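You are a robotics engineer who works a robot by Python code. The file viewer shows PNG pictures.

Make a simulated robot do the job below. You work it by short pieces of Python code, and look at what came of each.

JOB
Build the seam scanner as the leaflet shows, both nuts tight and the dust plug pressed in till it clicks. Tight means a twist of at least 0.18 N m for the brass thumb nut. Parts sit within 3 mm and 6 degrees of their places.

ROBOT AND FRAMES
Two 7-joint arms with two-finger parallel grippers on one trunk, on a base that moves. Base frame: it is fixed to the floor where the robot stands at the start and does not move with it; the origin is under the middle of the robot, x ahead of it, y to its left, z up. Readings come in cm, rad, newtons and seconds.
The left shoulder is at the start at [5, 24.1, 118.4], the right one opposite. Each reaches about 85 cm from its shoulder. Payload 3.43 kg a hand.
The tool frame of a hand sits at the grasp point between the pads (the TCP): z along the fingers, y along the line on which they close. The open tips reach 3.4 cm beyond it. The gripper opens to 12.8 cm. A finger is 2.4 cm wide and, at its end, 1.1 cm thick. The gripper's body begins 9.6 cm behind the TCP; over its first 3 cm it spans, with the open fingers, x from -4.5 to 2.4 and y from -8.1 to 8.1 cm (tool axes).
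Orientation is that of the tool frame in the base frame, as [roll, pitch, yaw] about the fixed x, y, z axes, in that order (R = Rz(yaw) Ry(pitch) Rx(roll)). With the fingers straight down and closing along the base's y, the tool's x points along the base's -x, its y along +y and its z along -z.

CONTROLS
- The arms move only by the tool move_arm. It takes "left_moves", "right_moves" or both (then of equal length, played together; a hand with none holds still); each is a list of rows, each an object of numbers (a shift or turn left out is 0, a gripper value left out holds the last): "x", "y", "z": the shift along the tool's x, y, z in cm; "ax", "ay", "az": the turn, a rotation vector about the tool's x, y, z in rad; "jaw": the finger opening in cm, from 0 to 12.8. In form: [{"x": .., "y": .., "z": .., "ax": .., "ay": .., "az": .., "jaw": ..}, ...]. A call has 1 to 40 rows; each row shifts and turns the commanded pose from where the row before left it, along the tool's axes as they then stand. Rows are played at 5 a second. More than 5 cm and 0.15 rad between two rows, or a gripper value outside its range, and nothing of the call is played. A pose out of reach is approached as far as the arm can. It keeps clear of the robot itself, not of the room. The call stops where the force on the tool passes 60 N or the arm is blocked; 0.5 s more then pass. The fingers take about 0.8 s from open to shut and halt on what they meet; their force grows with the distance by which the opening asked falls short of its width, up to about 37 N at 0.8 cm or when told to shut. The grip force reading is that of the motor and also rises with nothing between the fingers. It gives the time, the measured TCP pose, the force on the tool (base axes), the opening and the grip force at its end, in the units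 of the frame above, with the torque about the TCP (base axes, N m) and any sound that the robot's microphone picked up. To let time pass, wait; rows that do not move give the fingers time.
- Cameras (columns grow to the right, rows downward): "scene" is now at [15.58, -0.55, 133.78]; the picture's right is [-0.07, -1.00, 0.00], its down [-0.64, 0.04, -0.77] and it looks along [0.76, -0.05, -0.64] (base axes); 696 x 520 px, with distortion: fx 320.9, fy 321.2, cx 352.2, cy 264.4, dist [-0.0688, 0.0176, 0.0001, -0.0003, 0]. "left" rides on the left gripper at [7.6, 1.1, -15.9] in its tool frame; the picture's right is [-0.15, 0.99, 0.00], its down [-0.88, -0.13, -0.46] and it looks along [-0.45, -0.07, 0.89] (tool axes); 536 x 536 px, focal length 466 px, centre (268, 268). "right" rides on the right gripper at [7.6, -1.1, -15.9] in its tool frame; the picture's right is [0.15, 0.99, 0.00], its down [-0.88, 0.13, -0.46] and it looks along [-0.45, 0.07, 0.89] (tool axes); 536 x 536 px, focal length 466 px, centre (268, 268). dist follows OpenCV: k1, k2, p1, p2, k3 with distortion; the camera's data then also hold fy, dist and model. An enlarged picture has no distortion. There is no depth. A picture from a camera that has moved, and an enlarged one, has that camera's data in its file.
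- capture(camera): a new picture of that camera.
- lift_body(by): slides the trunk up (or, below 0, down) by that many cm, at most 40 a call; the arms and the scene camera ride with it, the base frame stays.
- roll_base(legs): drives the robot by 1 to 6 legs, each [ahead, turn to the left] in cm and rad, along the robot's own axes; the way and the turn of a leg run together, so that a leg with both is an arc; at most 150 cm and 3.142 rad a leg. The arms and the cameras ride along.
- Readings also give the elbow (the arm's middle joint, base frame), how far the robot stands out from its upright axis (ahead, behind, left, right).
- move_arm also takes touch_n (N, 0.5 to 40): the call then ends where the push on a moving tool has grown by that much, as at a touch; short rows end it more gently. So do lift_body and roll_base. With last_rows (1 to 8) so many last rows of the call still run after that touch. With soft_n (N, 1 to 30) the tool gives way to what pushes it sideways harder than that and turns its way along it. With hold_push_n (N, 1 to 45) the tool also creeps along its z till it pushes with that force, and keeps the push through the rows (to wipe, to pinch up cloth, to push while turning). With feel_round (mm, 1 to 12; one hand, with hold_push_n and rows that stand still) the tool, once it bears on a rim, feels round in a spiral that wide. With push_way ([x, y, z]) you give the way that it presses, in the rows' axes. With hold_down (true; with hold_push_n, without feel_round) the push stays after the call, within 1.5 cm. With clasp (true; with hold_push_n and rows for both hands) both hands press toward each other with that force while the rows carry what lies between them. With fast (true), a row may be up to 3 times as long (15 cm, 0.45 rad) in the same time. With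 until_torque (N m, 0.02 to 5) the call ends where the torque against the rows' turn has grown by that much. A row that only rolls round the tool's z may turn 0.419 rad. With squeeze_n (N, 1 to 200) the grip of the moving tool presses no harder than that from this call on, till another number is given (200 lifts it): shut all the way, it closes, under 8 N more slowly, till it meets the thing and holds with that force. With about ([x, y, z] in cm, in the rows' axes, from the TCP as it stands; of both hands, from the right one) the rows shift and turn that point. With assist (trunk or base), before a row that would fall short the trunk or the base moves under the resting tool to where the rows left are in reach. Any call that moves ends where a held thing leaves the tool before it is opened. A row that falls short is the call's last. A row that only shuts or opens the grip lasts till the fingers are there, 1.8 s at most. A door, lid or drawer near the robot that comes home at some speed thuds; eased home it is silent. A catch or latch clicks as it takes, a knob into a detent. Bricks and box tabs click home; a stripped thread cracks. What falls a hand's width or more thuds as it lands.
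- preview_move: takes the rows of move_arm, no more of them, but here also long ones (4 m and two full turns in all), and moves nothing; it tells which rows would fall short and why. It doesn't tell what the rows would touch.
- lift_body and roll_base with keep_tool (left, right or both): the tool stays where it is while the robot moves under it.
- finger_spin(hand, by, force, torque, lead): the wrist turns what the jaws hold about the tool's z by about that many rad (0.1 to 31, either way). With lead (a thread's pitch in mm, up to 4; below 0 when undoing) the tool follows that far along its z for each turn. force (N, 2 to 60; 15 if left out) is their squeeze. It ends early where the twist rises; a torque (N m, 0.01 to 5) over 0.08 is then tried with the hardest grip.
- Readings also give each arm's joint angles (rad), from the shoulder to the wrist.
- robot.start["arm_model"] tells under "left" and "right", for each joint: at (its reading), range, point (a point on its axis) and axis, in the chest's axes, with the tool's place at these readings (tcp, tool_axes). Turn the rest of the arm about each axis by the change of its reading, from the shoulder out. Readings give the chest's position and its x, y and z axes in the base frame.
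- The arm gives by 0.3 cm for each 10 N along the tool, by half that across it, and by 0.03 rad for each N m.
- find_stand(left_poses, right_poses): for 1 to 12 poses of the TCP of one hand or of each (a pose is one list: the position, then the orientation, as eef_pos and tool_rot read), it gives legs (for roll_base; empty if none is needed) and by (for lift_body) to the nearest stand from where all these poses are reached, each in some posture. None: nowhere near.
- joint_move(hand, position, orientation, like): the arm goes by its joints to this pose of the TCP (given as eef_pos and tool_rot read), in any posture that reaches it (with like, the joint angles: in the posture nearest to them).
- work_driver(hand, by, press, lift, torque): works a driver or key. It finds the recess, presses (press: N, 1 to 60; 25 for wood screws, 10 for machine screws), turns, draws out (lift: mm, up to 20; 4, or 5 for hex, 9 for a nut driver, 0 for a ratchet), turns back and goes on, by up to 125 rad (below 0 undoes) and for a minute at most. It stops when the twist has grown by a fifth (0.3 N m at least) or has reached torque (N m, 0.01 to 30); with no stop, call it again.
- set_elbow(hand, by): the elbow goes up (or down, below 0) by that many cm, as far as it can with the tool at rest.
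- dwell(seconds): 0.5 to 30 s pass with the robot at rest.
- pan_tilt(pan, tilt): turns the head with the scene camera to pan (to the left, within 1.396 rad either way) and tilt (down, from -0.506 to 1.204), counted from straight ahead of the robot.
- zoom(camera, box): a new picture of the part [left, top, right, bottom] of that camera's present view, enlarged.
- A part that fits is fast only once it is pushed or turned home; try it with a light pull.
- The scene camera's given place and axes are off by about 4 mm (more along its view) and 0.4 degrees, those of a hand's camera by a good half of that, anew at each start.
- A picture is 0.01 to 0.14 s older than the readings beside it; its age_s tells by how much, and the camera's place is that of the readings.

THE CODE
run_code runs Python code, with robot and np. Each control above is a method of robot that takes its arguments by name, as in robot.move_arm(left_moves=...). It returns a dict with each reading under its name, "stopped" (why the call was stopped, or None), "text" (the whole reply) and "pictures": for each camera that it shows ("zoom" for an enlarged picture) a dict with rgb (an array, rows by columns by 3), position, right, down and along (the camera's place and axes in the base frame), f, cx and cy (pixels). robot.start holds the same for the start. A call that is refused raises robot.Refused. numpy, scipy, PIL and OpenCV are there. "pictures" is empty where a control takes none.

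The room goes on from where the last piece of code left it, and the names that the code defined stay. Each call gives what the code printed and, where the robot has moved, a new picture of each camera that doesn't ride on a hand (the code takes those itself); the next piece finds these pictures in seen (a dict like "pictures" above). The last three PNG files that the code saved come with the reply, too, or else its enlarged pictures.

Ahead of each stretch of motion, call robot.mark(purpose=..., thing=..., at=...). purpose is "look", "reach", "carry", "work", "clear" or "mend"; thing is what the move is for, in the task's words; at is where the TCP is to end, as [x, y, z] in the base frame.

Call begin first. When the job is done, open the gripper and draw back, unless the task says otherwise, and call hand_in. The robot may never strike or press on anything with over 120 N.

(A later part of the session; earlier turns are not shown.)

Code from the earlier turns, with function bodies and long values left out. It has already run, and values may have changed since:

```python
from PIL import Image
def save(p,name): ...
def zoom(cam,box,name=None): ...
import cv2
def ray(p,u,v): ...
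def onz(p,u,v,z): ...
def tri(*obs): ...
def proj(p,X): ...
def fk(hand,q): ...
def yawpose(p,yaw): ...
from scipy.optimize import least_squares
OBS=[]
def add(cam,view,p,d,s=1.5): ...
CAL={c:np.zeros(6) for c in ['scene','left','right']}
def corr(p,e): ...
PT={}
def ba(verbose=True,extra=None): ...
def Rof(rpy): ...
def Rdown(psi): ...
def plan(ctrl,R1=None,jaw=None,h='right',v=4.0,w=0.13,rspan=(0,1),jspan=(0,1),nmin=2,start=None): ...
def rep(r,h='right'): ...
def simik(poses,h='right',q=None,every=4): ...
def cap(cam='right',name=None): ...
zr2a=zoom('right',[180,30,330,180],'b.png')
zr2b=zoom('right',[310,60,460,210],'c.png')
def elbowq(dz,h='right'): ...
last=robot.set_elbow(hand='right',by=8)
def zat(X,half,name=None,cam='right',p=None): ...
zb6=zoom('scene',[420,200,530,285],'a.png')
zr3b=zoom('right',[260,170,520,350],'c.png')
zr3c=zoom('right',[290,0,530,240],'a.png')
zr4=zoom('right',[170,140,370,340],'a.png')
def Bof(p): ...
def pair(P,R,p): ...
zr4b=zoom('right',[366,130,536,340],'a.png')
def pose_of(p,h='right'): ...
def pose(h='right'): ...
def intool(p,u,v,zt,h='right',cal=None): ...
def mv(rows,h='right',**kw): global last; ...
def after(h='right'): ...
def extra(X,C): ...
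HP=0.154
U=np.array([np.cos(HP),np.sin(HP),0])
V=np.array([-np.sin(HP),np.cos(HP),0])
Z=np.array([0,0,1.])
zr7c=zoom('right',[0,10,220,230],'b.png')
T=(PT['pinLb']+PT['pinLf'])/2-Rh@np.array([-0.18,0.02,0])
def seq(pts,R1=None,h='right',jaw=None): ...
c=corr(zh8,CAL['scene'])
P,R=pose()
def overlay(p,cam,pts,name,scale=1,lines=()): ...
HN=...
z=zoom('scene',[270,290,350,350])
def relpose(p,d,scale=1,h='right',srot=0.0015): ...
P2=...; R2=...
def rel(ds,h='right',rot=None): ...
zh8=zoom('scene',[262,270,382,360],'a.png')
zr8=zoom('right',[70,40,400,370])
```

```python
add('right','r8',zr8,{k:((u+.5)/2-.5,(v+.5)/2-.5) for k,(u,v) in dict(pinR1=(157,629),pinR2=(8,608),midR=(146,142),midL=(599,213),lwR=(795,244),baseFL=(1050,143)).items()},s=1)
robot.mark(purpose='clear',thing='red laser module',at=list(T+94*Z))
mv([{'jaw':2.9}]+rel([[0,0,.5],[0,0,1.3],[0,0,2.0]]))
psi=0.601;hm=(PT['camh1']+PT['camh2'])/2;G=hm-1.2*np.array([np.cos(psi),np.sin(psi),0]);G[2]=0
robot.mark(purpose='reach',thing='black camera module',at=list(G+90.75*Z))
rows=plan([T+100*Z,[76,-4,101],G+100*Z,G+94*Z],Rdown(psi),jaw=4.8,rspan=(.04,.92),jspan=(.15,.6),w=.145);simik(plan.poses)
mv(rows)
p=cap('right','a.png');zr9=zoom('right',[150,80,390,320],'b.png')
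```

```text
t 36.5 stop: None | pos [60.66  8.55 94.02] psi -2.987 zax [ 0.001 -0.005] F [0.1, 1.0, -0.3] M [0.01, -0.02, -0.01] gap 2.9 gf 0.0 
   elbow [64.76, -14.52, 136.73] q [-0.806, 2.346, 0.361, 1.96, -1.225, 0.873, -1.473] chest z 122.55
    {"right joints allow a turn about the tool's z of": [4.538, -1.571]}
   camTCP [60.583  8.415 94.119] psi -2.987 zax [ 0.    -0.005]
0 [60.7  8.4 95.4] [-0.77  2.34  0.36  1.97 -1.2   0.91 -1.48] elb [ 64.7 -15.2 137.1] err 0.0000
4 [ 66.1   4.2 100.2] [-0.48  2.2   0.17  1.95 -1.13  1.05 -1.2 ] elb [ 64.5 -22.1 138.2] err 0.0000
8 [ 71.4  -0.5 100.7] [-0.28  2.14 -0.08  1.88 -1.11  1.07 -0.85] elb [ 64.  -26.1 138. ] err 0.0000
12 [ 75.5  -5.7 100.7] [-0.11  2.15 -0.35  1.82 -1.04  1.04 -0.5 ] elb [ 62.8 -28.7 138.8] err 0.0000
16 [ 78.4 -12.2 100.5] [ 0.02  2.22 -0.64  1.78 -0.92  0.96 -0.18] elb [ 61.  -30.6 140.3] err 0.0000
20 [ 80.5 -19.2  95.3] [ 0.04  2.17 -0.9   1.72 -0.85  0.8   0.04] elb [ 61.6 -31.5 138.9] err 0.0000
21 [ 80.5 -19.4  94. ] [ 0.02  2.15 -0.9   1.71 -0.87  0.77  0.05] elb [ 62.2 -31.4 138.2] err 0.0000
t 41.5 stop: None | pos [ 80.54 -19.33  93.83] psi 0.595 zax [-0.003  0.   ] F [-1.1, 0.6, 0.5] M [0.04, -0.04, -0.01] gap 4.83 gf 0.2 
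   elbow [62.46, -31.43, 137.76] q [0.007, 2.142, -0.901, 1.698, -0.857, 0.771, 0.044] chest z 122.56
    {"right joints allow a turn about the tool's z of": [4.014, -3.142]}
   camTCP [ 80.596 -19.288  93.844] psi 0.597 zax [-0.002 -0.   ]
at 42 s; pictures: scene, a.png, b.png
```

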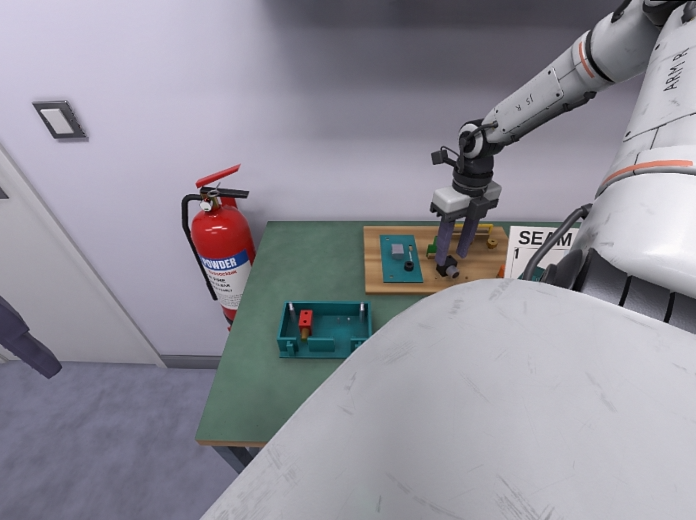

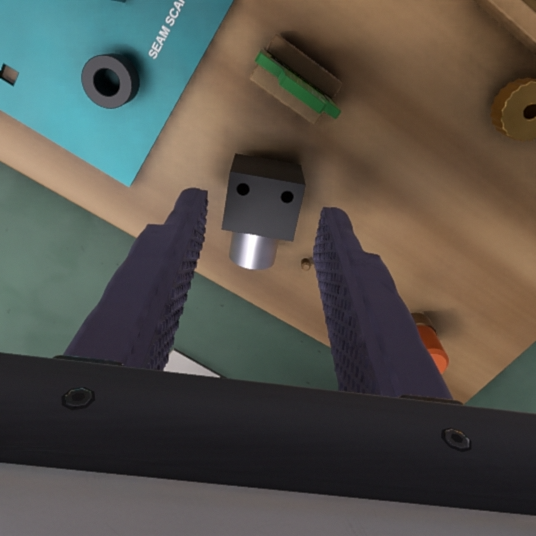

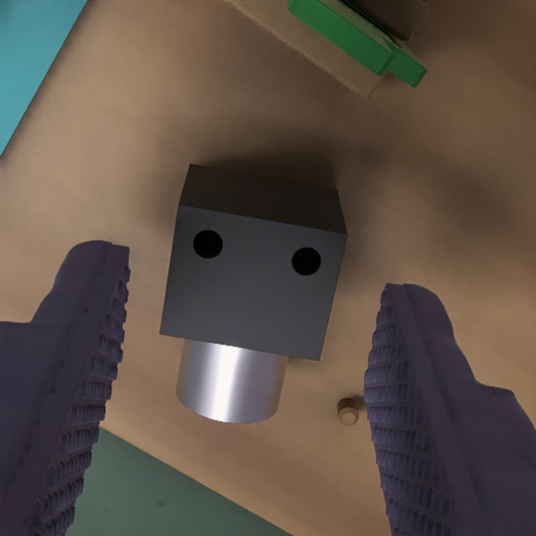

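```python
zr9b=zoom('right',[235,20,355,140],'a.png');zr9c=zoom('right',[0,0,220,220],'b.png');zr9d=zoom('right',[446,60,536,150],'c.png')
zt=pose()[0][2]-89.28
for n,uv in dict(h1=(207.5,244),h2=(306.5,261),BL=(179,206),BR=(347,235),FR=(320,360),FL=(160,334)).items(): print(n,intool(zr9,*uv,zt),onz(corr(zr9,CAL['right']),uv[0]+.5,uv[1]+.5,89.28))
```

```text
h1 [ 1.118 -1.015  4.564] [ 80.939 -17.82   89.28 ]
h2 [1.051 1.006 4.564] [ 82.02  -19.528  89.28 ]
BL [ 1.807 -1.663  4.564] [ 81.144 -16.897  89.28 ]
BR [1.7   1.718 4.564] [ 82.958 -19.751  89.28 ]
FR [-1.064  1.642  4.564] [ 80.629 -21.244  89.28 ]
FL [-0.956 -1.767  4.564] [ 78.8   -18.366  89.28 ]
at 42 s; pictures: a.png, b.png, c.png
```

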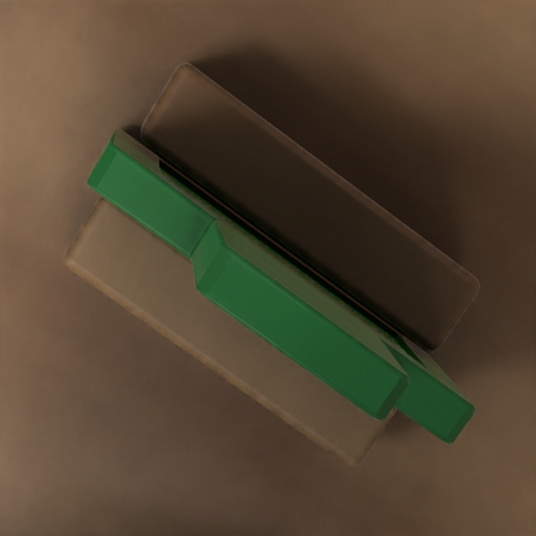

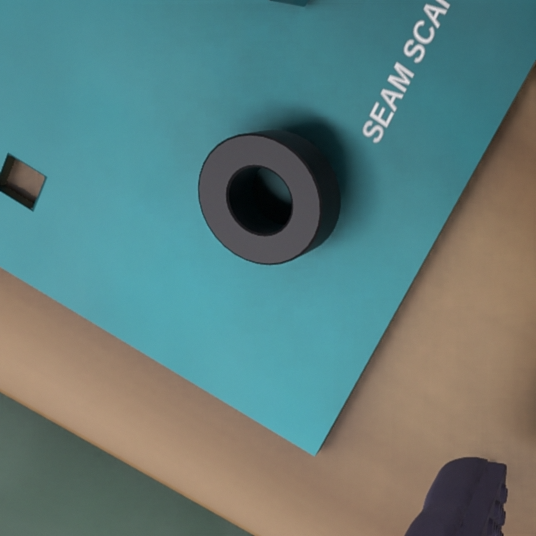

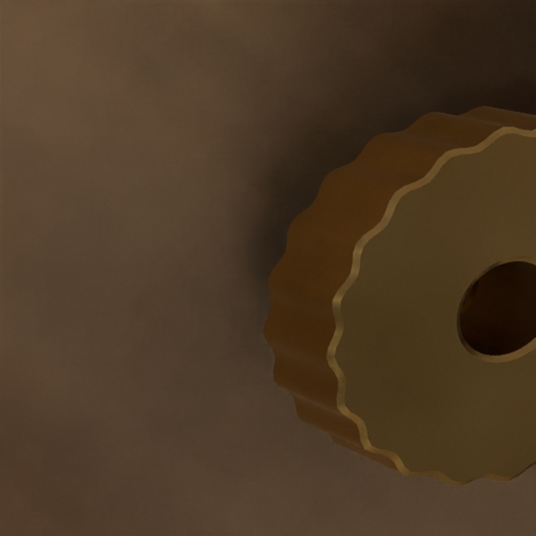

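```python
add('right','r9',zr9,dict(camh1=(207.5,244),camh2=(306.5,261)),s=1);add('right','r9',zr9c,dict(sock=(259,200),lidFR=(316,456)));add('right','r9',zr9d,dict(nut1=(505,310)),s=4)
psi=0.566;hm=np.array([81.48,-18.674,0]);G=hm-1.25*np.array([np.cos(psi),np.sin(psi),0])
mv(plan([G+93*Z,G+90.75*Z],Rdown(psi),v=0.8),touch_n=6)
if not last['stopped']: mv([{'jaw':0}])
zr10=zoom('right',[160,130,380,350],'a.png')
```

```text
t 43.3 stop: None | pos [ 80.28 -19.42  90.73] psi 0.568 zax [0.    0.003] F [0.2, 0.0, 0.2] M [0.01, 0.03, 0.0] gap 4.83 gf 0.1 
   elbow [63.13, -30.92, 136.79] q [-0.052, 2.086, -0.892, 1.691, -0.897, 0.698, 0.099] chest z 122.56
    {"right joints allow a turn about the tool's z of": [4.014, -3.316]}
   camTCP [ 80.32  -19.327  90.693] psi 0.567 zax [0.004 0.004]
t 44.5 stop: None | pos [ 80.46 -19.29  90.71] psi 0.568 zax [0.    0.003] F [0.3, 0.4, -0.3] M [-0.03, -0.01, 0.01] gap 3.3 gf 37.1 
   elbow [63.45, -30.85, 136.34] q [-0.054, 2.082, -0.89, 1.688, -0.897, 0.7, 0.099] chest z 122.56
    {'left_mean force': [0.01, 0.24, 0.04], 'right_mean force': [-0.13, -0.05, -0.01], "right joints allow a turn about the tool's z of": [4.014, -3.316]}
   camTCP [ 80.461 -19.342  90.641] psi 0.568 zax [0.003 0.002]
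at 44 s; pictures: scene, a.png
```

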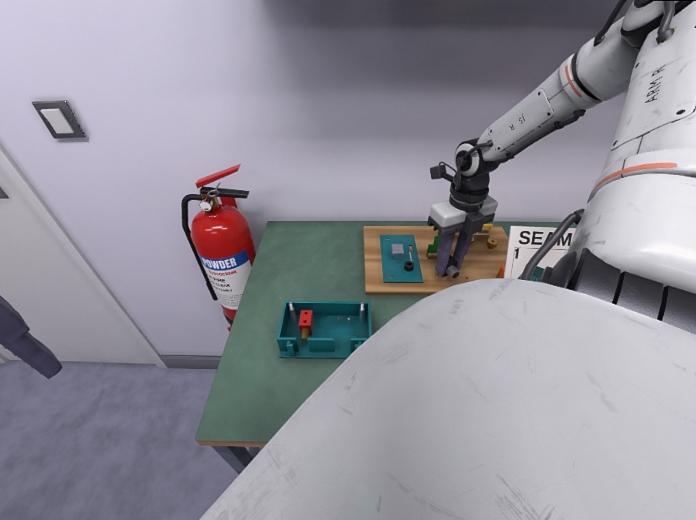

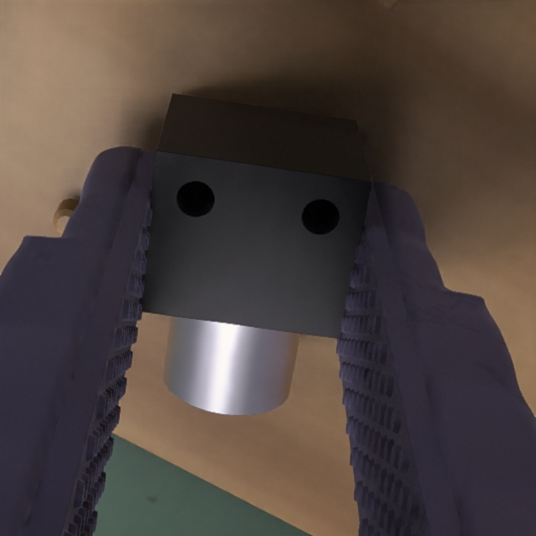

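```python
zt=1.4
hA=intool(zr10,195.5,199,zt);hB=intool(zr10,320.5,217,zt);print(hA,hB,np.linalg.norm(hA-hB))
print('back top',intool(zr10,157,151,zt),intool(zr10,372,182,zt))
for z_ in [4.7,4.9]: print('back bottom',intool(zr10,173,94,z_),intool(zr10,356,121,z_))
Rb=Rdown(HP)
T=(PT['pinR1']+PT['pinR2'])/2-Rb@((hA+hB)/2);T[2]=0;print(T)
robot.mark(purpose='carry',thing='black camera module',at=list(T+90.2*Z))
P=pose()[0]
rows=plan([[P[0],P[1],98.5],[72,-6,99.5],T+99.5*Z,T+95*Z],Rb,rspan=(.15,.85));simik(plan.poses)
mv(rows)
p=cap('right');overlay(p,'right',[PT[n] for n in HN],'a.png',2);pr11=p;zh11=zoom('scene',[272,265,402,362],'c.png')
```

```text
[ 1.233 -0.983  1.4  ] [1.216 1.027 1.4  ] 2.0107804965704985
back top [ 1.932 -1.667  1.4  ] [1.911 1.732 1.4  ]
back bottom [ 1.937 -1.649  4.7  ] [1.917 1.722 4.7  ]
back bottom [ 1.881 -1.658  4.9  ] [1.86  1.747 4.9  ]
[61.943  1.508  0.   ]
0 [ 80.4 -19.3  92. ] [-0.03  2.11 -0.89  1.7  -0.88  0.72  0.09] elb [ 63.  -31.  137.2] err 0.0000
4 [ 74.6 -10.3  99.2] [-0.14  2.37 -0.62  1.92 -0.78  0.76  0.49] elb [ 59.8 -26.3 143.5] err 0.0000
8 [63.3  0.5 98.4] [-0.4   2.57 -0.19  2.13 -0.81  0.62  1.23] elb [ 58.3 -17.5 145.6] err 0.0002
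10 [61.9  1.5 95. ] [-0.53  2.57 -0.12  2.14 -0.92  0.53  1.37] elb [ 59.6 -14.7 143.8] err 0.0001
t 47.0 stop: None | pos [61.86  1.33 95.2 ] psi 0.154 zax [0.001 0.003] F [0.3, -0.3, -0.7] M [0.0, 0.01, 0.02] gap 3.3 gf 37.5 
   elbow [63.31, -20.02, 139.63] q [-0.497, 2.302, 0.003, 2.143, -1.225, 0.77, 1.576] chest z 122.57
    {"right joints allow a turn about the tool's z of": [1.571, -4.538]}
   camTCP [61.827  1.421 95.165] psi 0.153 zax [0.    0.002]
at 47 s; pictures: scene, a.png, c.png
```

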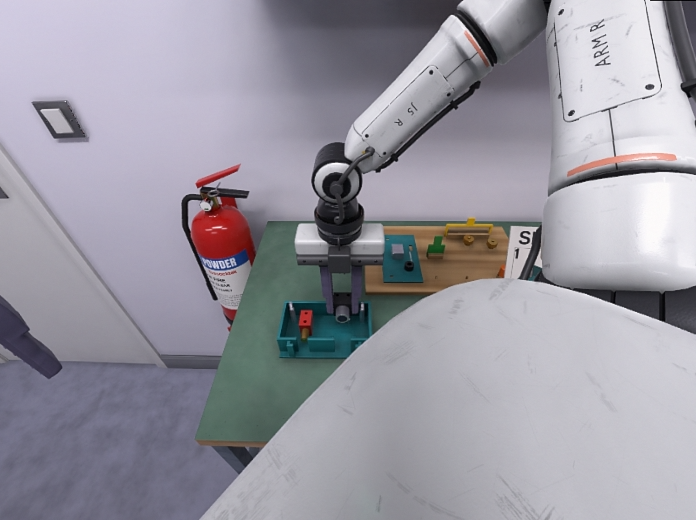

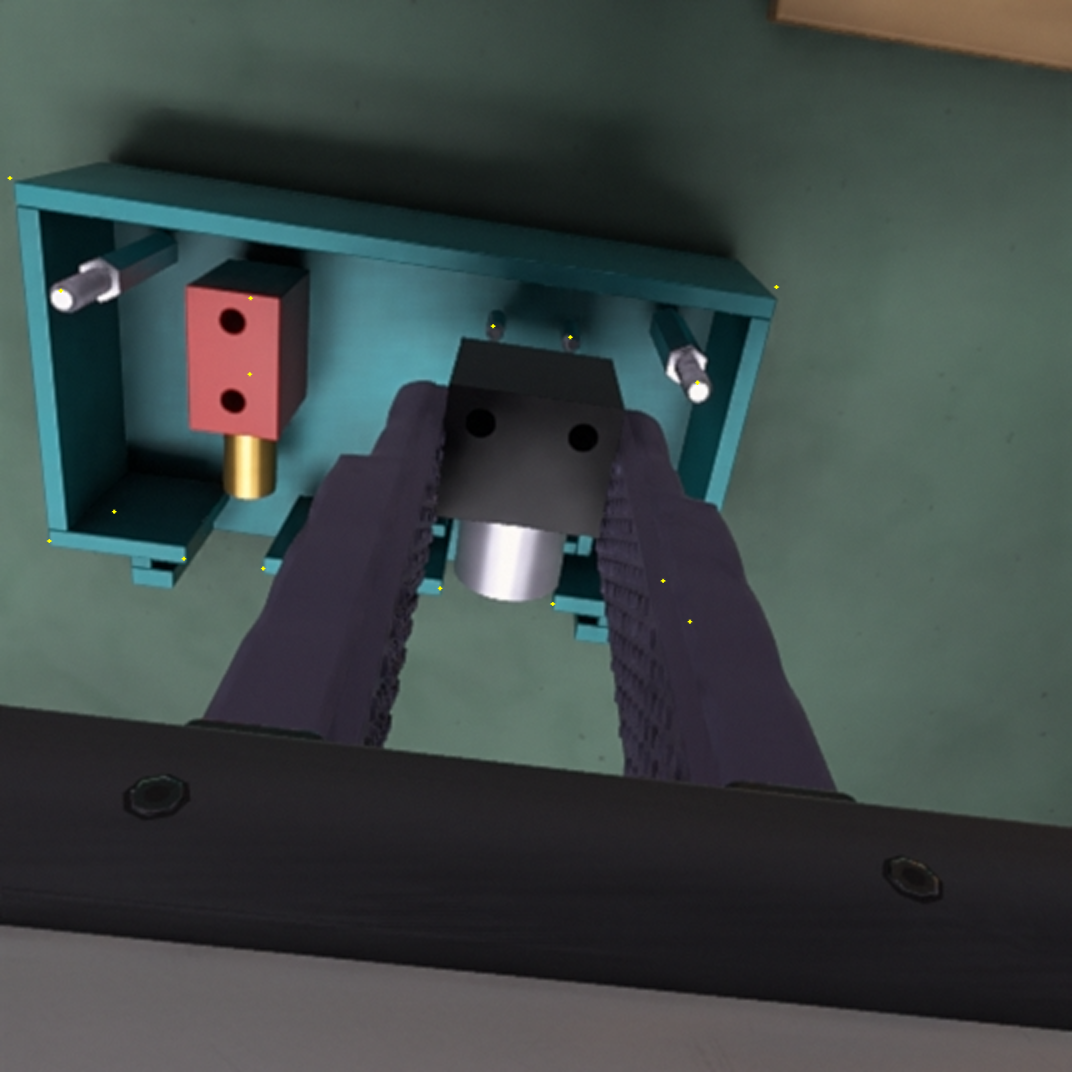

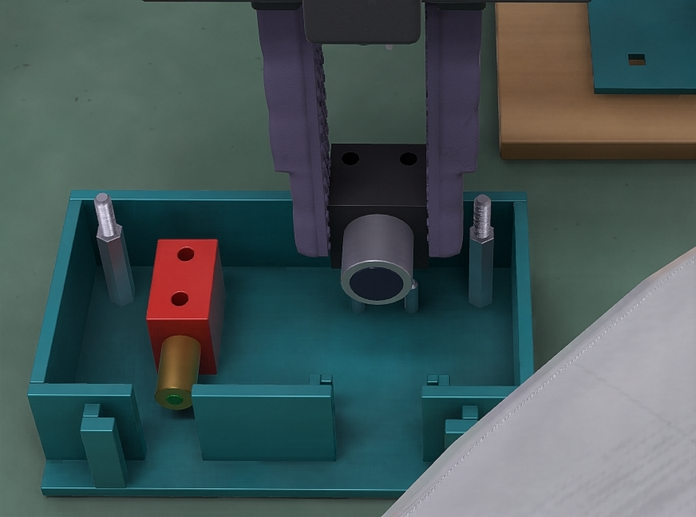

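```python
def bright(p,name,g=0.6,scale=1):
    im=(255*(p['rgb'].astype(float)/255)**g).astype(np.uint8)
    if scale!=1: im=cv2.resize(im,None,fx=scale,fy=scale,interpolation=cv2.INTER_CUBIC)
    Image.fromarray(im).save(name)
zr11=zoom('right',[190,115,400,325]);bright(zr11,'a.png',.65,2)
zr11b=zoom('right',[0,75,225,300]);bright(zr11b,'b.png',.9,2)
```

```text
at 47 s; pictures: a.png, b.png
```

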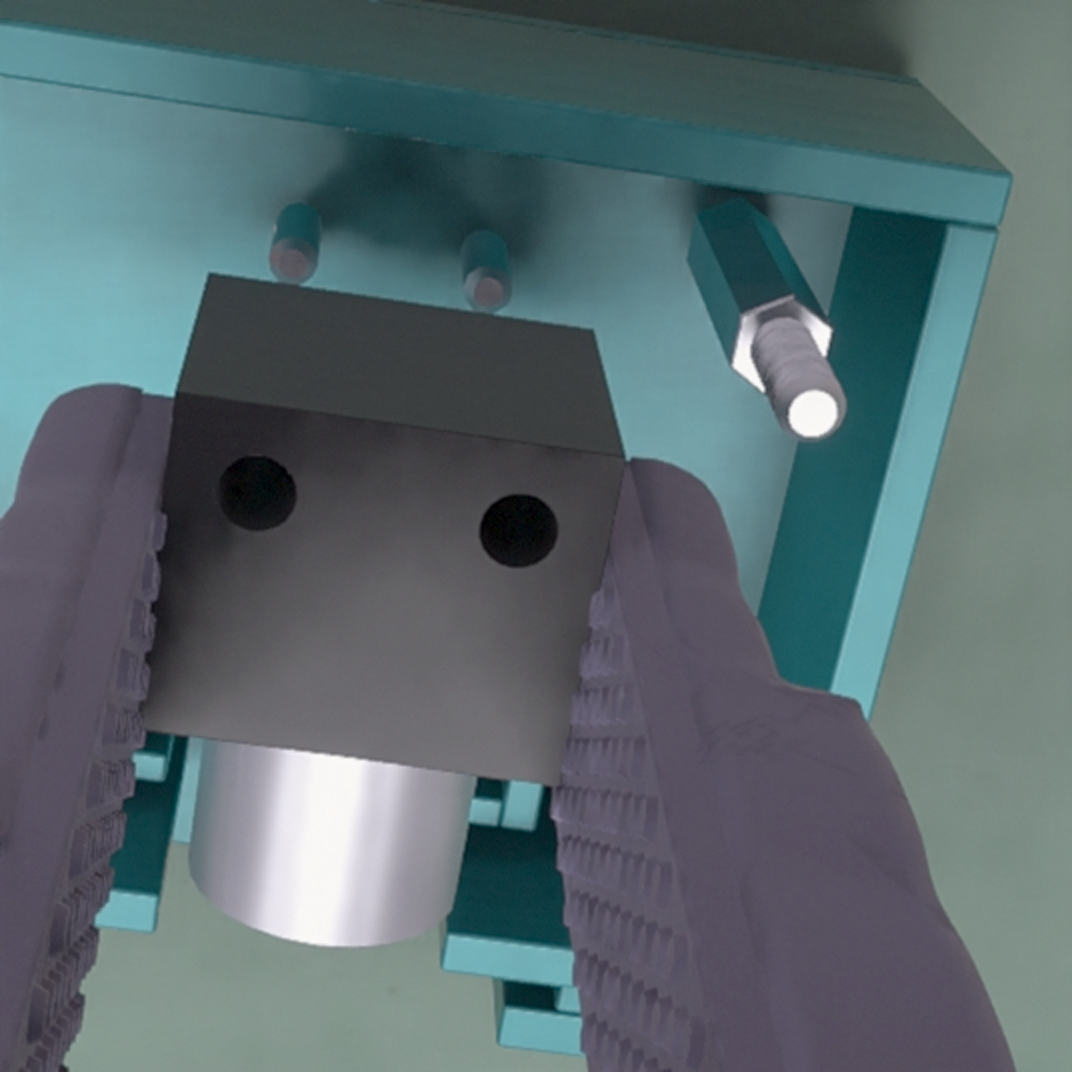

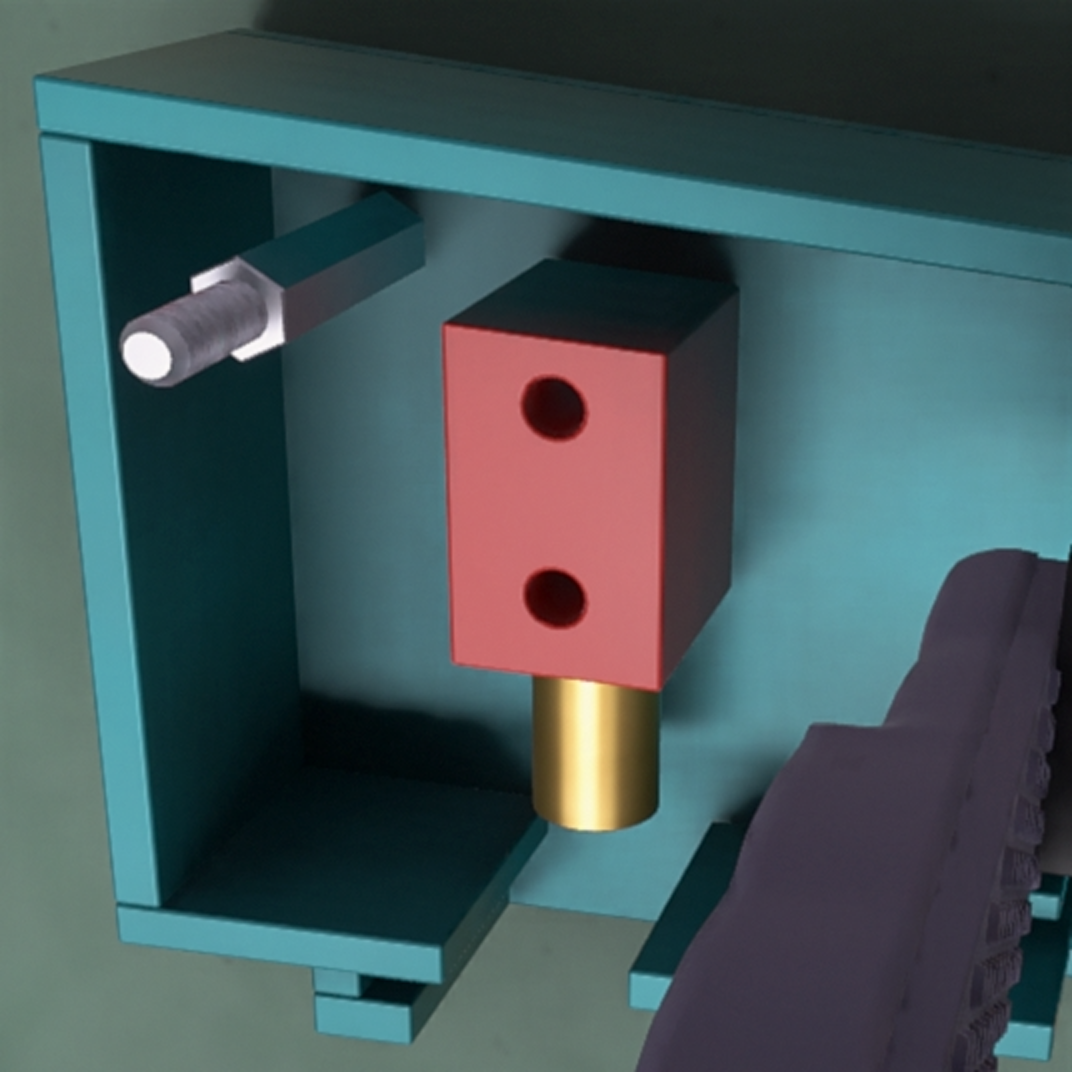

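```python
def half(d): return {k:((u+.5)/2-.5,(v+.5)/2-.5) for k,(u,v) in d.items()}
d11=dict(pinR1=(292,263),pinR2=(487,291),studR=(813,412),wallBR=(1011,175),rwL=(441,969),midR=(154,931))
add('right','r11',zr11,half(dict(d11,cA11=(257,493),cB11=(518,530))),s=.8)
add('right','r11',zr11b,half(dict(studL=(147,356),wallBL=(35,77),wallFL=(120,940),lwR=(440,983),midL=(630,1006),lasPb=(554,408),lasPf=(555,598))),s=.8)
add('scene','s11',zh11,dict(studL=(101,198),studR=(483,200),lasPb=(186,254),lasPf=(179.5,299),cA11=(350.5,159),cB11=(408.5,159),wallFL=(27,396),baseFL=(42,489),wallBL=(70,191),wallBR=(527,193),lwR=(132,397),midL=(193,397),midR=(332,398),rwL=(423,398)))
VW={}
def ba(verbose=True,extra=None,quiet=True):
    names=sorted({o[3] for o in OBS});names=[n for n in names if len({o[1] for o in OBS if o[3]==n})>1]
    views=sorted({o[1] for o in OBS});cams=['scene','left','right']
    for n in names:
        if n not in PT: PT[n]=tri(*[(o[2],o[4],o[5]) for o in OBS if o[3]==n])[0]
    groups={}
    for o in OBS:
        if o[3] in names: groups.setdefault((o[0],o[1],o[2]['f'],o[2]['cx'],o[2]['cy']),[]).append(o)
    sc=np.array([[.3,.3,.5,.006,.006,.006],[.18,.18,.28,.0035,.0035,.0035],[.18,.18,.28,.0035,.0035,.0035]])
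    sv=np.array([[.04,.04,.04,.0008,.0008,.0008] if v[0]=='s' else [.07,.07,.07,.0015,.0015,.0015] for v in views])
    nv=len(views);x=np.concatenate([np.concatenate([CAL[c] for c in cams]),np.zeros(6*nv),np.concatenate([PT[n] for n in names])]);N=len(x)
    def un(x): return x[:18].reshape(3,6),x[18:18+6*nv].reshape(-1,6),x[18+6*nv:].reshape(-1,3)
    for it in range(5):
        C,Vv,X=un(x);res=[(C/sc).ravel(),(Vv/sv).ravel()];J=[np.eye(18+6*nv,N)/np.r_[sc.ravel(),sv.ravel()][:,None]];msg=[]
        for k,g in groups.items():
            ci,vi=cams.index(k[0]),views.index(k[1]);e0=C[ci]+Vv[vi];idx=[names.index(o[3]) for o in g];sg=np.array([[o[6]] for o in g])
            q=corr(g[0][2],e0);pr_=proj(q,X[idx]);e=pr_-np.array([[o[4]+.5,o[5]+.5] for o in g])
            bad=[(o[3],ee.round(1).tolist()) for o,ee in zip(g,e) if np.abs(ee).max()>2.2*o[6]]
            if bad or not quiet: msg.append((k[1],round(float(np.sqrt((e**2).mean())),2),bad))
            sg=sg*np.sqrt(np.maximum(1,np.abs(e/sg).max(1,keepdims=True)/2))
            Jg=np.zeros((2*len(g),N))
            for j in range(6):
                d=np.zeros(6);d[j]=1e-5;col=((proj(corr(g[0][2],e0+d),X[idx])-pr_)/1e-5/sg).ravel();Jg[:,6*ci+j]=col;Jg[:,18+6*vi+j]=col
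            for j in range(3):
                d=np.zeros(3);d[j]=1e-5;col=(proj(q,X[idx]+d)-pr_)/1e-5/sg
                for m,ii in enumerate(idx): Jg[2*m:2*m+2,18+6*nv+3*ii+j]=col[m]
            res.append((e/sg).ravel());J.append(Jg)
        if extra:
            def fe(x):
                C,_,X=un(x);return extra(dict(zip(names,X)),dict(zip(cams,C)))
            r0=fe(x);Je=np.zeros((len(r0),N))
            for j in list(range(18))+list(range(18+6*nv,N)):
                d=np.zeros(N);d[j]=1e-5;Je[:,j]=(fe(x+d)-r0)/1e-5
            res.append(r0);J.append(Je)
        J=np.vstack(J);H=np.linalg.inv(J.T@J);x=x-H@(J.T@np.concatenate(res))
    C,Vv,X=un(x);sC,sV,sX=un(np.sqrt(np.diag(H)))
    for i,c in enumerate(cams): CAL[c]=C[i].copy();print(c,C[i][:3],np.degrees(C[i][3:]),'+-',sC[i][:3],np.degrees(sC[i][3:]))
    for m in msg: print(*m)
    for v,e in zip(views,Vv): VW[v]=e.copy()
    for i,n in enumerate(names):
        PT[n]=X[i].copy()
        if verbose is True or (verbose and n in verbose): print(n,X[i],'uv %.2f %.2f'%(X[i]@U,X[i]@V),sX[i].round(2))
def extra(X,C):
    a=intool(zr4,153,143,3.4,cal=C['right']);b=intool(zr4,360,172,3.4,cal=C['right'])
    r=[(a[1]+b[1])/2/0.03,(a[0]-b[0])/0.04,((a[0]+b[0])/2-1.2)/0.1]
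    for grp in [['wallFL','wallFR','wallBL','wallBR','midL','midR','lwR','rwL'],['pinLf','pinLb','pinR1','pinR2'],['studL','studR'],['baseFL','baseFR'],['camh1','camh2'],['nut1','nut2'],['lidBL','lidBR','lidFL','lidFR']]:
        z=np.array([X[n][2] for n in grp]);r+=list((z-z.mean())/0.015)
    return np.array(r)
ba(extra=extra)
print({k:v[:3].round(2).tolist() for k,v in VW.items()})
P2,R2=relpose(zr11,d11,scale=2)
for n in ['cA11','cB11']: print(n,R2.T@(PT[n]-P2))
```

```text
scene [ 0.043 -0.187 -0.22 ] [-0.133 -0.237  0.251] +- [0.066 0.122 0.107] [0.077 0.057 0.051]
left [-0.103  0.054 -0.31 ] [-0.145  0.032 -0.049] +- [0.133 0.135 0.167] [0.148 0.145 0.134]
right [ 0.259 -0.07   0.255] [ 0.028 -0.076  0.133] +- [0.041 0.074 0.131] [0.108 0.091 0.077]
s4 1.02 [('plug', [4.1, 1.9])]
baseFL [53.738 12.019 85.39 ] uv 54.95 3.63 [0.04 0.04 0.15]
baseFR [56.303 -4.724 85.386] uv 54.91 -13.30 [0.05 0.04 0.15]
cA11 [63.004  2.622 93.877] uv 62.66 -7.07 [0.05 0.03 0.15]
cB11 [63.305  0.654 93.885] uv 62.66 -9.06 [0.04 0.03 0.15]
camh1 [ 80.927 -17.827  89.327] uv 77.24 -30.03 [0.05 0.04 0.15]
camh2 [ 82.013 -19.523  89.326] uv 78.05 -31.87 [0.04 0.04 0.15]
gtL [ 85.721 -15.841  92.198] uv 82.28 -28.80 [0.27 0.05 0.23]
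gtR [ 85.782 -17.53   92.267] uv 82.08 -30.48 [0.27 0.06 0.23]
hA7 [59.716  8.42  96.254] uv 60.30 -0.84 [0.09 0.05 0.22]
hB7 [61.72   8.744 96.227] uv 62.33 -0.83 [0.13 0.06 0.25]
lasPb [61.873  8.688 88.87 ] uv 62.47 -0.91 [0.05 0.04 0.16]
lasPf [59.895  8.383 88.85 ] uv 60.47 -0.90 [0.05 0.04 0.16]
lidBL [91.847 -2.734 86.231] uv 90.34 -16.79 [0.11 0.05 0.16]
lidBR [ 93.111 -11.546  86.23 ] uv 90.24 -25.69 [0.12 0.06 0.16]
lidFL [75.02  -5.207 86.229] uv 73.33 -16.65 [0.08 0.05 0.16]
lidFR [ 76.222 -13.97   86.228] uv 73.18 -25.50 [0.05 0.04 0.16]
lwR [55.353  8.779 89.419] uv 56.04 0.18 [0.04 0.03 0.14]
midL [55.669  6.743 89.415] uv 56.04 -1.88 [0.04 0.03 0.14]
midR [56.384  2.147 89.415] uv 56.05 -6.53 [0.04 0.03 0.14]
nut1 [ 91.803 -25.102  87.94 ] uv 86.87 -38.89 [0.06 0.05 0.16]
nut2 [ 91.441 -30.909  87.94 ] uv 85.62 -44.57 [0.07 0.05 0.16]
pinLb [61.823  8.73  86.987] uv 62.43 -0.86 [0.05 0.04 0.15]
pinLf [59.845  8.434 86.988] uv 60.43 -0.85 [0.05 0.04 0.15]
pinR1 [62.928  2.631 86.989] uv 62.59 -7.05 [0.04 0.03 0.15]
pinR2 [63.235  0.652 86.985] uv 62.59 -9.06 [0.04 0.03 0.15]
plug [ 80.433 -31.571  89.557] uv 74.64 -43.53 [0.05 0.05 0.16]
rwL [56.837 -0.854 89.422] uv 56.03 -9.56 [0.04 0.03 0.14]
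sock [ 80.107 -10.558  87.718] uv 77.54 -22.72 [0.05 0.04 0.16]
studL [62.064 11.609 91.193] uv 63.11 1.95 [0.04 0.04 0.14]
studR [64.122 -1.852 91.186] uv 63.08 -11.67 [0.04 0.03 0.14]
wallBL [63.67  13.536 89.41 ] uv 64.99 3.61 [0.04 0.04 0.14]
wallBR [66.234 -3.21  89.413] uv 64.96 -13.33 [0.04 0.03 0.14]
wallFL [54.839 12.182 89.413] uv 56.06 3.63 [0.04 0.04 0.14]
wallFR [57.417 -4.562 89.418] uv 56.04 -13.32 [0.04 0.03 0.14]
yL [ 94.359 -19.447  89.675] uv 90.26 -33.69 [0.35 0.07 0.26]
yR [ 96.125 -31.311  89.675] uv 90.18 -45.69 [0.83 0.28 0.49]
ytL [ 94.299 -24.287  92.21 ] uv 89.46 -38.46 [0.78 0.2  0.45]
ytR [ 95.319 -26.214  91.735] uv 90.17 -40.53 [0.8  0.22 0.46]
{'l0': [-0.02, 0.01, -0.02], 'r1': [0.05, -0.02, 0.0], 'r11': [-0.01, -0.04, -0.02], 'r2': [-0.01, -0.01, 0.02], 'r3': [-0.06, 0.06, 0.02], 'r4': [0.07, -0.07, -0.0], 'r6': [0.0, 0.01, -0.0], 'r7': [0.02, -0.02, -0.05], 'r8': [0.03, 0.05, 0.0], 'r9': [0.0, 0.02, 0.05], 's0': [0.0, 0.02, -0.02], 's1': [-0.0, -0.0, -0.0], 's11': [0.0, 0.0, 0.01], 's2': [-0.01, -0.03, 0.0], 's3': [0.0, 0.0, -0.01], 's4': [-0.0, 0.0, 0.0], 's5': [0.01, 0.01, 0.01], 's6': [0.0, 0.0, 0.0], 's7': [0.0, -0.0, 0.01]}
relpose [61.883  1.444 95.136] d [ 0.056  0.023 -0.029] psi 0.154 zax [0.    0.002] rms 0.19
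cA11 [ 1.287 -0.99   1.261]
cB11 [1.284 1.001 1.25 ]
at 47 s; pictures: none, as the robot has not moved
```

```python
mv(rel([-.07*U-.4*Z,-.5*Z,-.5*Z,-.5*Z,-.5*Z,-.5*Z,-.3*Z,-.2*Z,-.2*Z,-.25*Z,-.3*Z,-.3*Z,-.3*Z,-.2*Z,-.2*Z,-.15*Z,-.1*Z]),touch_n=7)
zh12=zoom('scene',[272,265,402,362],'a.png');zr12=zoom('right',[170,115,440,385]);bright(zr12,'b.png',.65,2)
```

```text
t 50.9 stop: stopped in row 17 (right hand): the force on the tool changed by as much as was asked; the commanded pose now lies on the row's line, as far along as the tool got | pos [62.09  1.48 90.06] psi 0.154 zax [0.001 0.003] F [0.2, -0.4, 0.5] M [-0.01, -0.03, 0.03] gap 3.3 gf 37.5 
   elbow [64.5, -16.61, 137.64] q [-0.696, 2.33, 0.03, 2.103, -1.337, 0.63, 1.669] chest z 122.56
    {"right joints allow a turn about the tool's z of": [1.396, -4.712], 'stopped in row 17 (right hand)': "the force on the tool changed by as much as was asked; the commanded pose now lies on the row's line, as far along as the tool got"}
   camTCP [61.886  1.598 90.15 ] psi 0.154 zax [0.001 0.003]
at 51 s; pictures: scene, a.png, b.png
```

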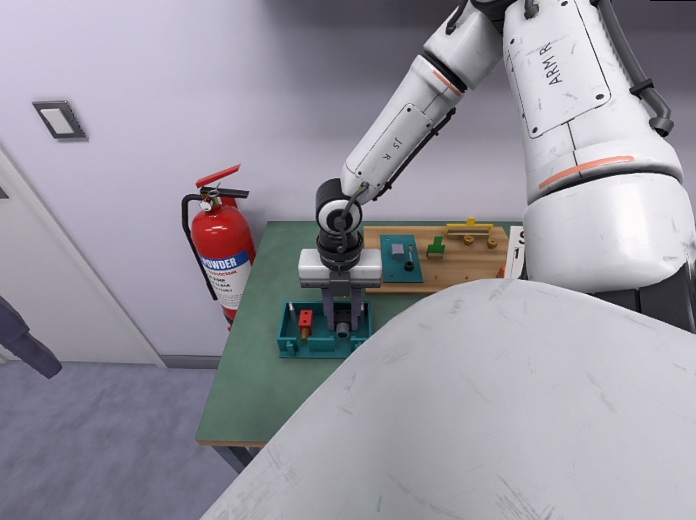

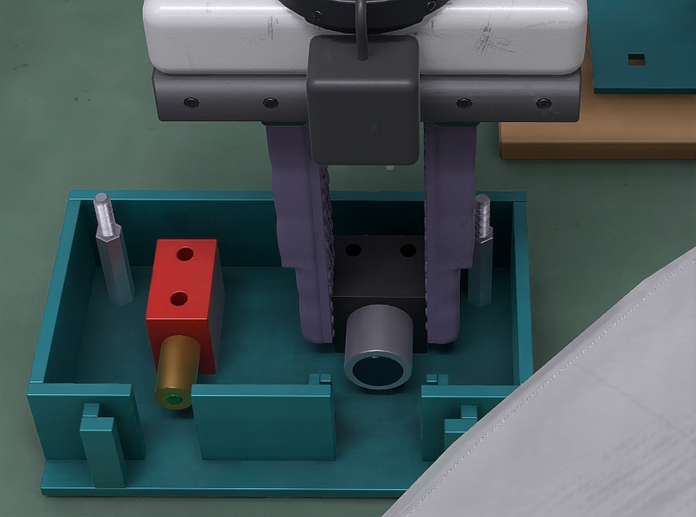

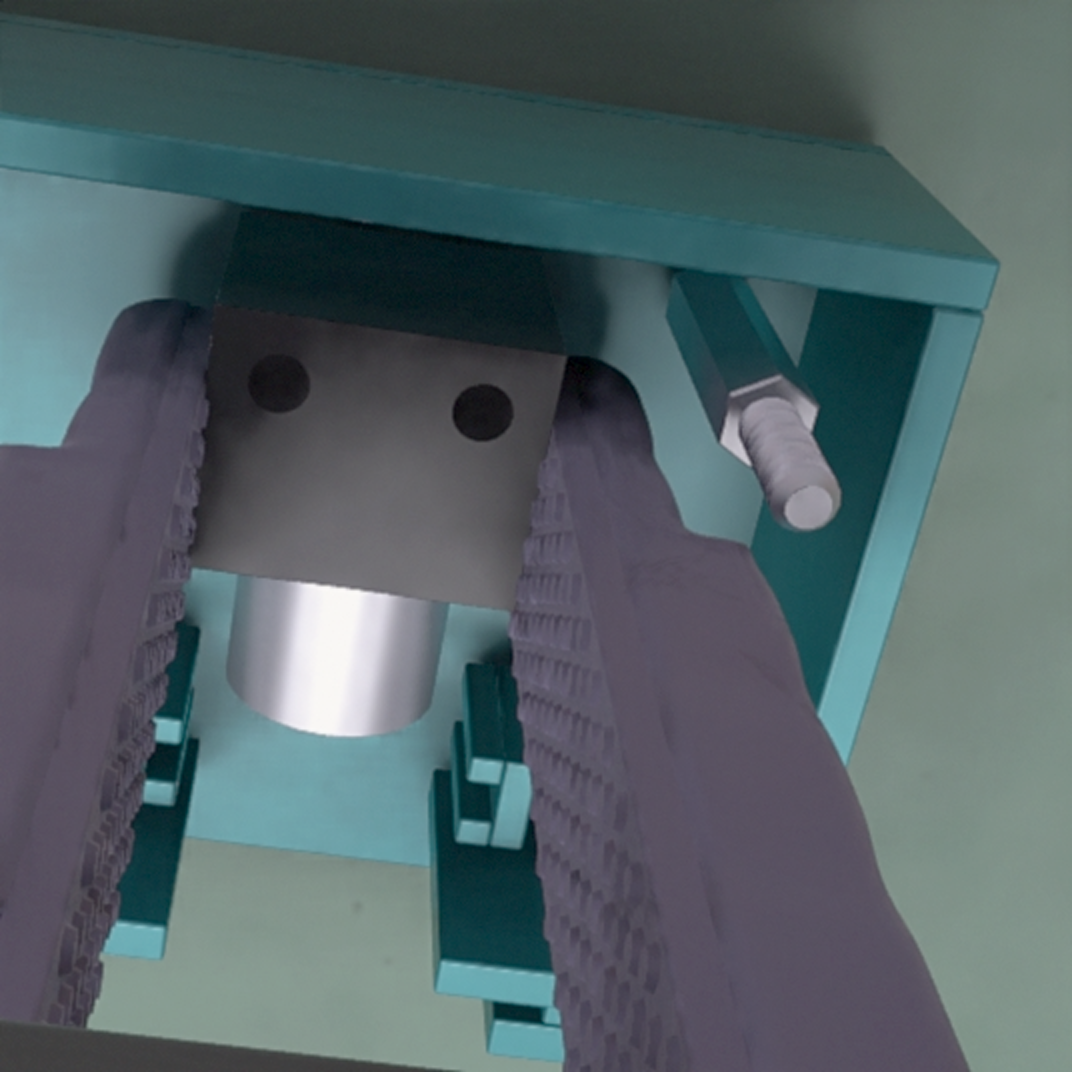

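```python
add('right','r12',zr12,half(dict(studR=(808,507),wallBR=(997,264),rwL=(435,992),midR=(162,958),gRf=(459,818),gRb=(468,780),gLf=(176,782),gLb=(180,744),yRf=(491,1025))),s=.8)
add('right','r2',zr2a,dict(gRf=(234,192),gRb=(230,223),gLf=(406,221),gLb=(402,250),yRf=(208,86),yRs=(177,84)))
add('right','r2',zr2b,dict(yLf=(343,78),yLs=(369,86)))
add('right','r7',zr7c,dict(gRf=(247,175),gRb=(247,203),gLf=(408,202),gLb=(406,228),yRf=(189,78),yRs=(159,75),wallFR=(24,87),baseFR=(110,24),wallBR=(64,524)),s=1)
add('right','r8',zr8,half(dict(gLf=(203,238),gLb=(202,286),yLf=(849,186),yLs=(896,200))),s=.8)
add('right','r11',zr11b,half(dict(yLf=(413,1007),yLs=(360,997))),s=.8);add('right','r11',zr11,half(dict(yRf=(503,1007))),s=.8)
OBS[:]=[o for o in OBS if o[3] not in('gtL','gtR','ytL','ytR','yL','yR')]
add('right','r9',zr9b,dict(gtBL=(220,251),gtBR=(408,377),gtFR=(383,420),gtFL=(196,291),gsBR=(476,407),gsFR=(451,444),gsFL=(87,182)),s=3)
add('right','r3',zr3c,dict(gtFL=(500,35),gtBL=(514,52),gtBR=(424,145),gtFR=(410,127),gsFR=(309,167),gsBR=(324,184)),s=2)
add('scene','s6',zb6,dict(gtFL=(96,226),gtFR=(144,226),gsFL=(57,278),gsFR=(160,279),ytFL=(300,116),ytFR=(345,116),ysFL=(167,155),ysFR=(455,155)),s=2)
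add('right','r4',zr4b,dict(ytFL=(513,303),ytBL=(525,317),ytBR=(440,392),ytFR=(426,376),ysFR=(175,508),ysBR=(187,521)),s=2)
add('right','r3',zr3b,dict(ytFL=(372,377),ytBL=(382,388),ytBR=(326,436),ytFR=(316,425),ysFL=(511,194),ysBL=(521,206)),s=2)
ba(extra=extra,verbose=[o[3] for o in OBS if o[3][0] in 'gy'])
c=corr(zr3c,CAL['right']+VW['r3']);X=onz(c,263.5,153.5,85.92);print('green bottom FR',X,X@U,X@V)
c=corr(zb6,CAL['scene']+VW['s6']);X=onz(c,46.5,348.5,85.92);print('green bottom FL',X,X@U,X@V);X=onz(c,154.5,226.5,85.92);print('yellow bottom FL',X,X@U,X@V)
c=corr(zr3b,CAL['right']+VW['r3']);X=onz(c,448.5,145.5,85.92);print('yellow bottom FL',X,X@U,X@V)
```

```text
scene [ 0.054 -0.183 -0.215] [-0.146 -0.259  0.256] +- [0.069 0.122 0.106] [0.076 0.059 0.051]
left [-0.101  0.045 -0.314] [-0.136  0.042 -0.041] +- [0.133 0.134 0.166] [0.148 0.145 0.133]
right [ 0.24  -0.09   0.268] [ 0.003 -0.007  0.147] +- [0.038 0.07  0.128] [0.093 0.085 0.073]
s4 1.34 [('plug', [4.6, 2.1])]
gLb [58.058  2.576 87.707] uv 57.77 -6.36 [0.03 0.03 0.14]
gLf [57.531  2.494 87.678] uv 57.23 -6.36 [0.03 0.03 0.15]
gRb [58.566 -0.727 87.709] uv 57.76 -9.70 [0.03 0.03 0.15]
gRf [58.015 -0.806 87.674] uv 57.21 -9.70 [0.03 0.03 0.15]
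gsBR [ 86.219 -18.549  89.532] uv 82.35 -31.55 [0.05 0.04 0.18]
gsFL [ 85.222 -14.664  89.563] uv 81.96 -27.56 [0.05 0.04 0.18]
gsFR [ 85.819 -18.61   89.509] uv 81.95 -31.55 [0.05 0.04 0.17]
gtBL [ 85.725 -15.71   92.193] uv 82.30 -28.67 [0.05 0.04 0.17]
gtBR [ 86.045 -17.444  92.089] uv 82.35 -30.44 [0.05 0.04 0.17]
gtFL [ 85.384 -15.759  92.167] uv 81.96 -28.67 [0.05 0.04 0.16]
gtFR [ 85.668 -17.508  92.148] uv 81.97 -30.44 [0.05 0.04 0.16]
yLf [54.67   9.176 89.015] uv 55.43 0.68 [0.03 0.03 0.15]
yLs [54.653  9.714 89.058] uv 55.50 1.22 [0.03 0.03 0.15]
yRf [56.331 -1.702 89.079] uv 55.40 -10.32 [0.03 0.03 0.14]
yRs [56.453 -2.258 89.091] uv 55.44 -10.89 [0.04 0.04 0.18]
ysFL [ 94.125 -19.335  89.575] uv 90.05 -33.54 [0.15 0.06 0.23]
ysFR [ 95.749 -31.127  89.8  ] uv 89.84 -45.45 [0.2  0.09 0.27]
ytBL [ 95.415 -24.367  91.424] uv 90.55 -38.71 [0.22 0.05 0.31]
ytBR [ 95.499 -26.105  91.691] uv 90.36 -40.44 [0.24 0.06 0.33]
ytFL [ 94.956 -24.391  91.532] uv 90.09 -38.67 [0.14 0.05 0.21]
ytFR [ 95.045 -26.118  91.724] uv 89.91 -40.39 [0.15 0.05 0.22]
green bottom FR [ 85.819 -18.556  85.92 ] 81.95684712288471 -31.50068445051717
green bottom FL [ 85.187 -14.721  85.92 ] 81.92111767354281 -27.61412024655696
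yellow bottom FL [ 93.997 -19.429  85.92 ] 89.90472493511115 -33.617976208141044
yellow bottom FL [ 94.106 -19.41   85.92 ] 90.01527287985695 -33.615026544755686
at 51 s; pictures: none, as the robot has not moved
```

```python
def W(u,v,z): return u*U+v*V+z*Z
P=pose()[0]
robot.mark(purpose='clear',thing='black camera module',at=list(P+5*Z))
mv([{'jaw':3.85}]+rel([[0,0,.5],[0,0,1.2],[0,0,1.6],[0,0,1.8]]))
Rs=Rdown(HP+np.pi/2)
robot.mark(purpose='reach',thing='green filter',at=list(W(82.15,-29.555,93.5)))
rows=plan([P+10*Z,[76,-5,101],W(82.15,-29.555,101),W(82.15,-29.555,96.5)],Rs,jaw=2.2,rspan=(.04,.9),jspan=(.15,.6),w=.145);simik(plan.poses)
mv(rows)
p=cap('right','a.png');zr13=zoom('right',[170,100,370,300]);bright(zr13,'b.png',.7,2)
zh13=zoom('scene',[268,285,384,372],'c.png')
```

```text
t 52.6 stop: None | pos [61.92  1.44 95.18] psi 0.154 zax [0.001 0.003] F [0.0, -1.0, 0.1] M [0.01, 0.0, -0.03] gap 3.82 gf 0.1 
   elbow [63.62, -20.07, 140.05] q [-0.503, 2.307, 0.009, 2.143, -1.223, 0.766, 1.581] chest z 122.57
    {"right joints allow a turn about the tool's z of": [1.571, -4.712]}
   camTCP [61.807  1.585 95.24 ] psi 0.153 zax [0.003 0.003]
0 [62.   1.5 96.5] [-0.46  2.31  0.01  2.14 -1.19  0.8   1.56] elb [ 63.2 -20.7 140.3] err 0.0000
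4 [ 70.   -2.2 100.6] [-0.15  2.09 -0.17  1.97 -1.18  1.09  0.77] elb [ 63.8 -28.6 137.3] err 0.0000
8 [ 77.4  -7.2 101. ] [ 0.08  1.97 -0.39  1.77 -1.21  1.22 -0.04] elb [ 63.9 -32.3 134.2] err 0.0000
12 [ 84.7 -15.4  99.7] [ 0.29  1.93 -0.69  1.51 -1.18  1.24 -0.92] elb [ 63.5 -34.7 132.4] err 0.0000
14 [ 85.7 -16.6  96.5] [ 0.29  1.88 -0.75  1.45 -1.19  1.18 -0.97] elb [ 64.1 -34.5 130.9] err 0.0000
t 55.9 stop: None | pos [ 85.72 -16.83  96.34] psi 1.724 zax [-0.008 -0.006] F [0.5, 0.2, 0.1] M [-0.03, -0.02, -0.01] gap 2.22 gf 0.1 
   elbow [64.1, -34.5, 130.98] q [0.271, 1.876, -0.745, 1.436, -1.187, 1.187, -0.981] chest z 122.57
    {"right joints allow a turn about the tool's z of": [4.887, -1.92]}
   camTCP [ 85.766 -16.665  96.295] psi 1.724 zax [-0.006 -0.005]
at 56 s; pictures: scene, a.png, b.png, c.png
```

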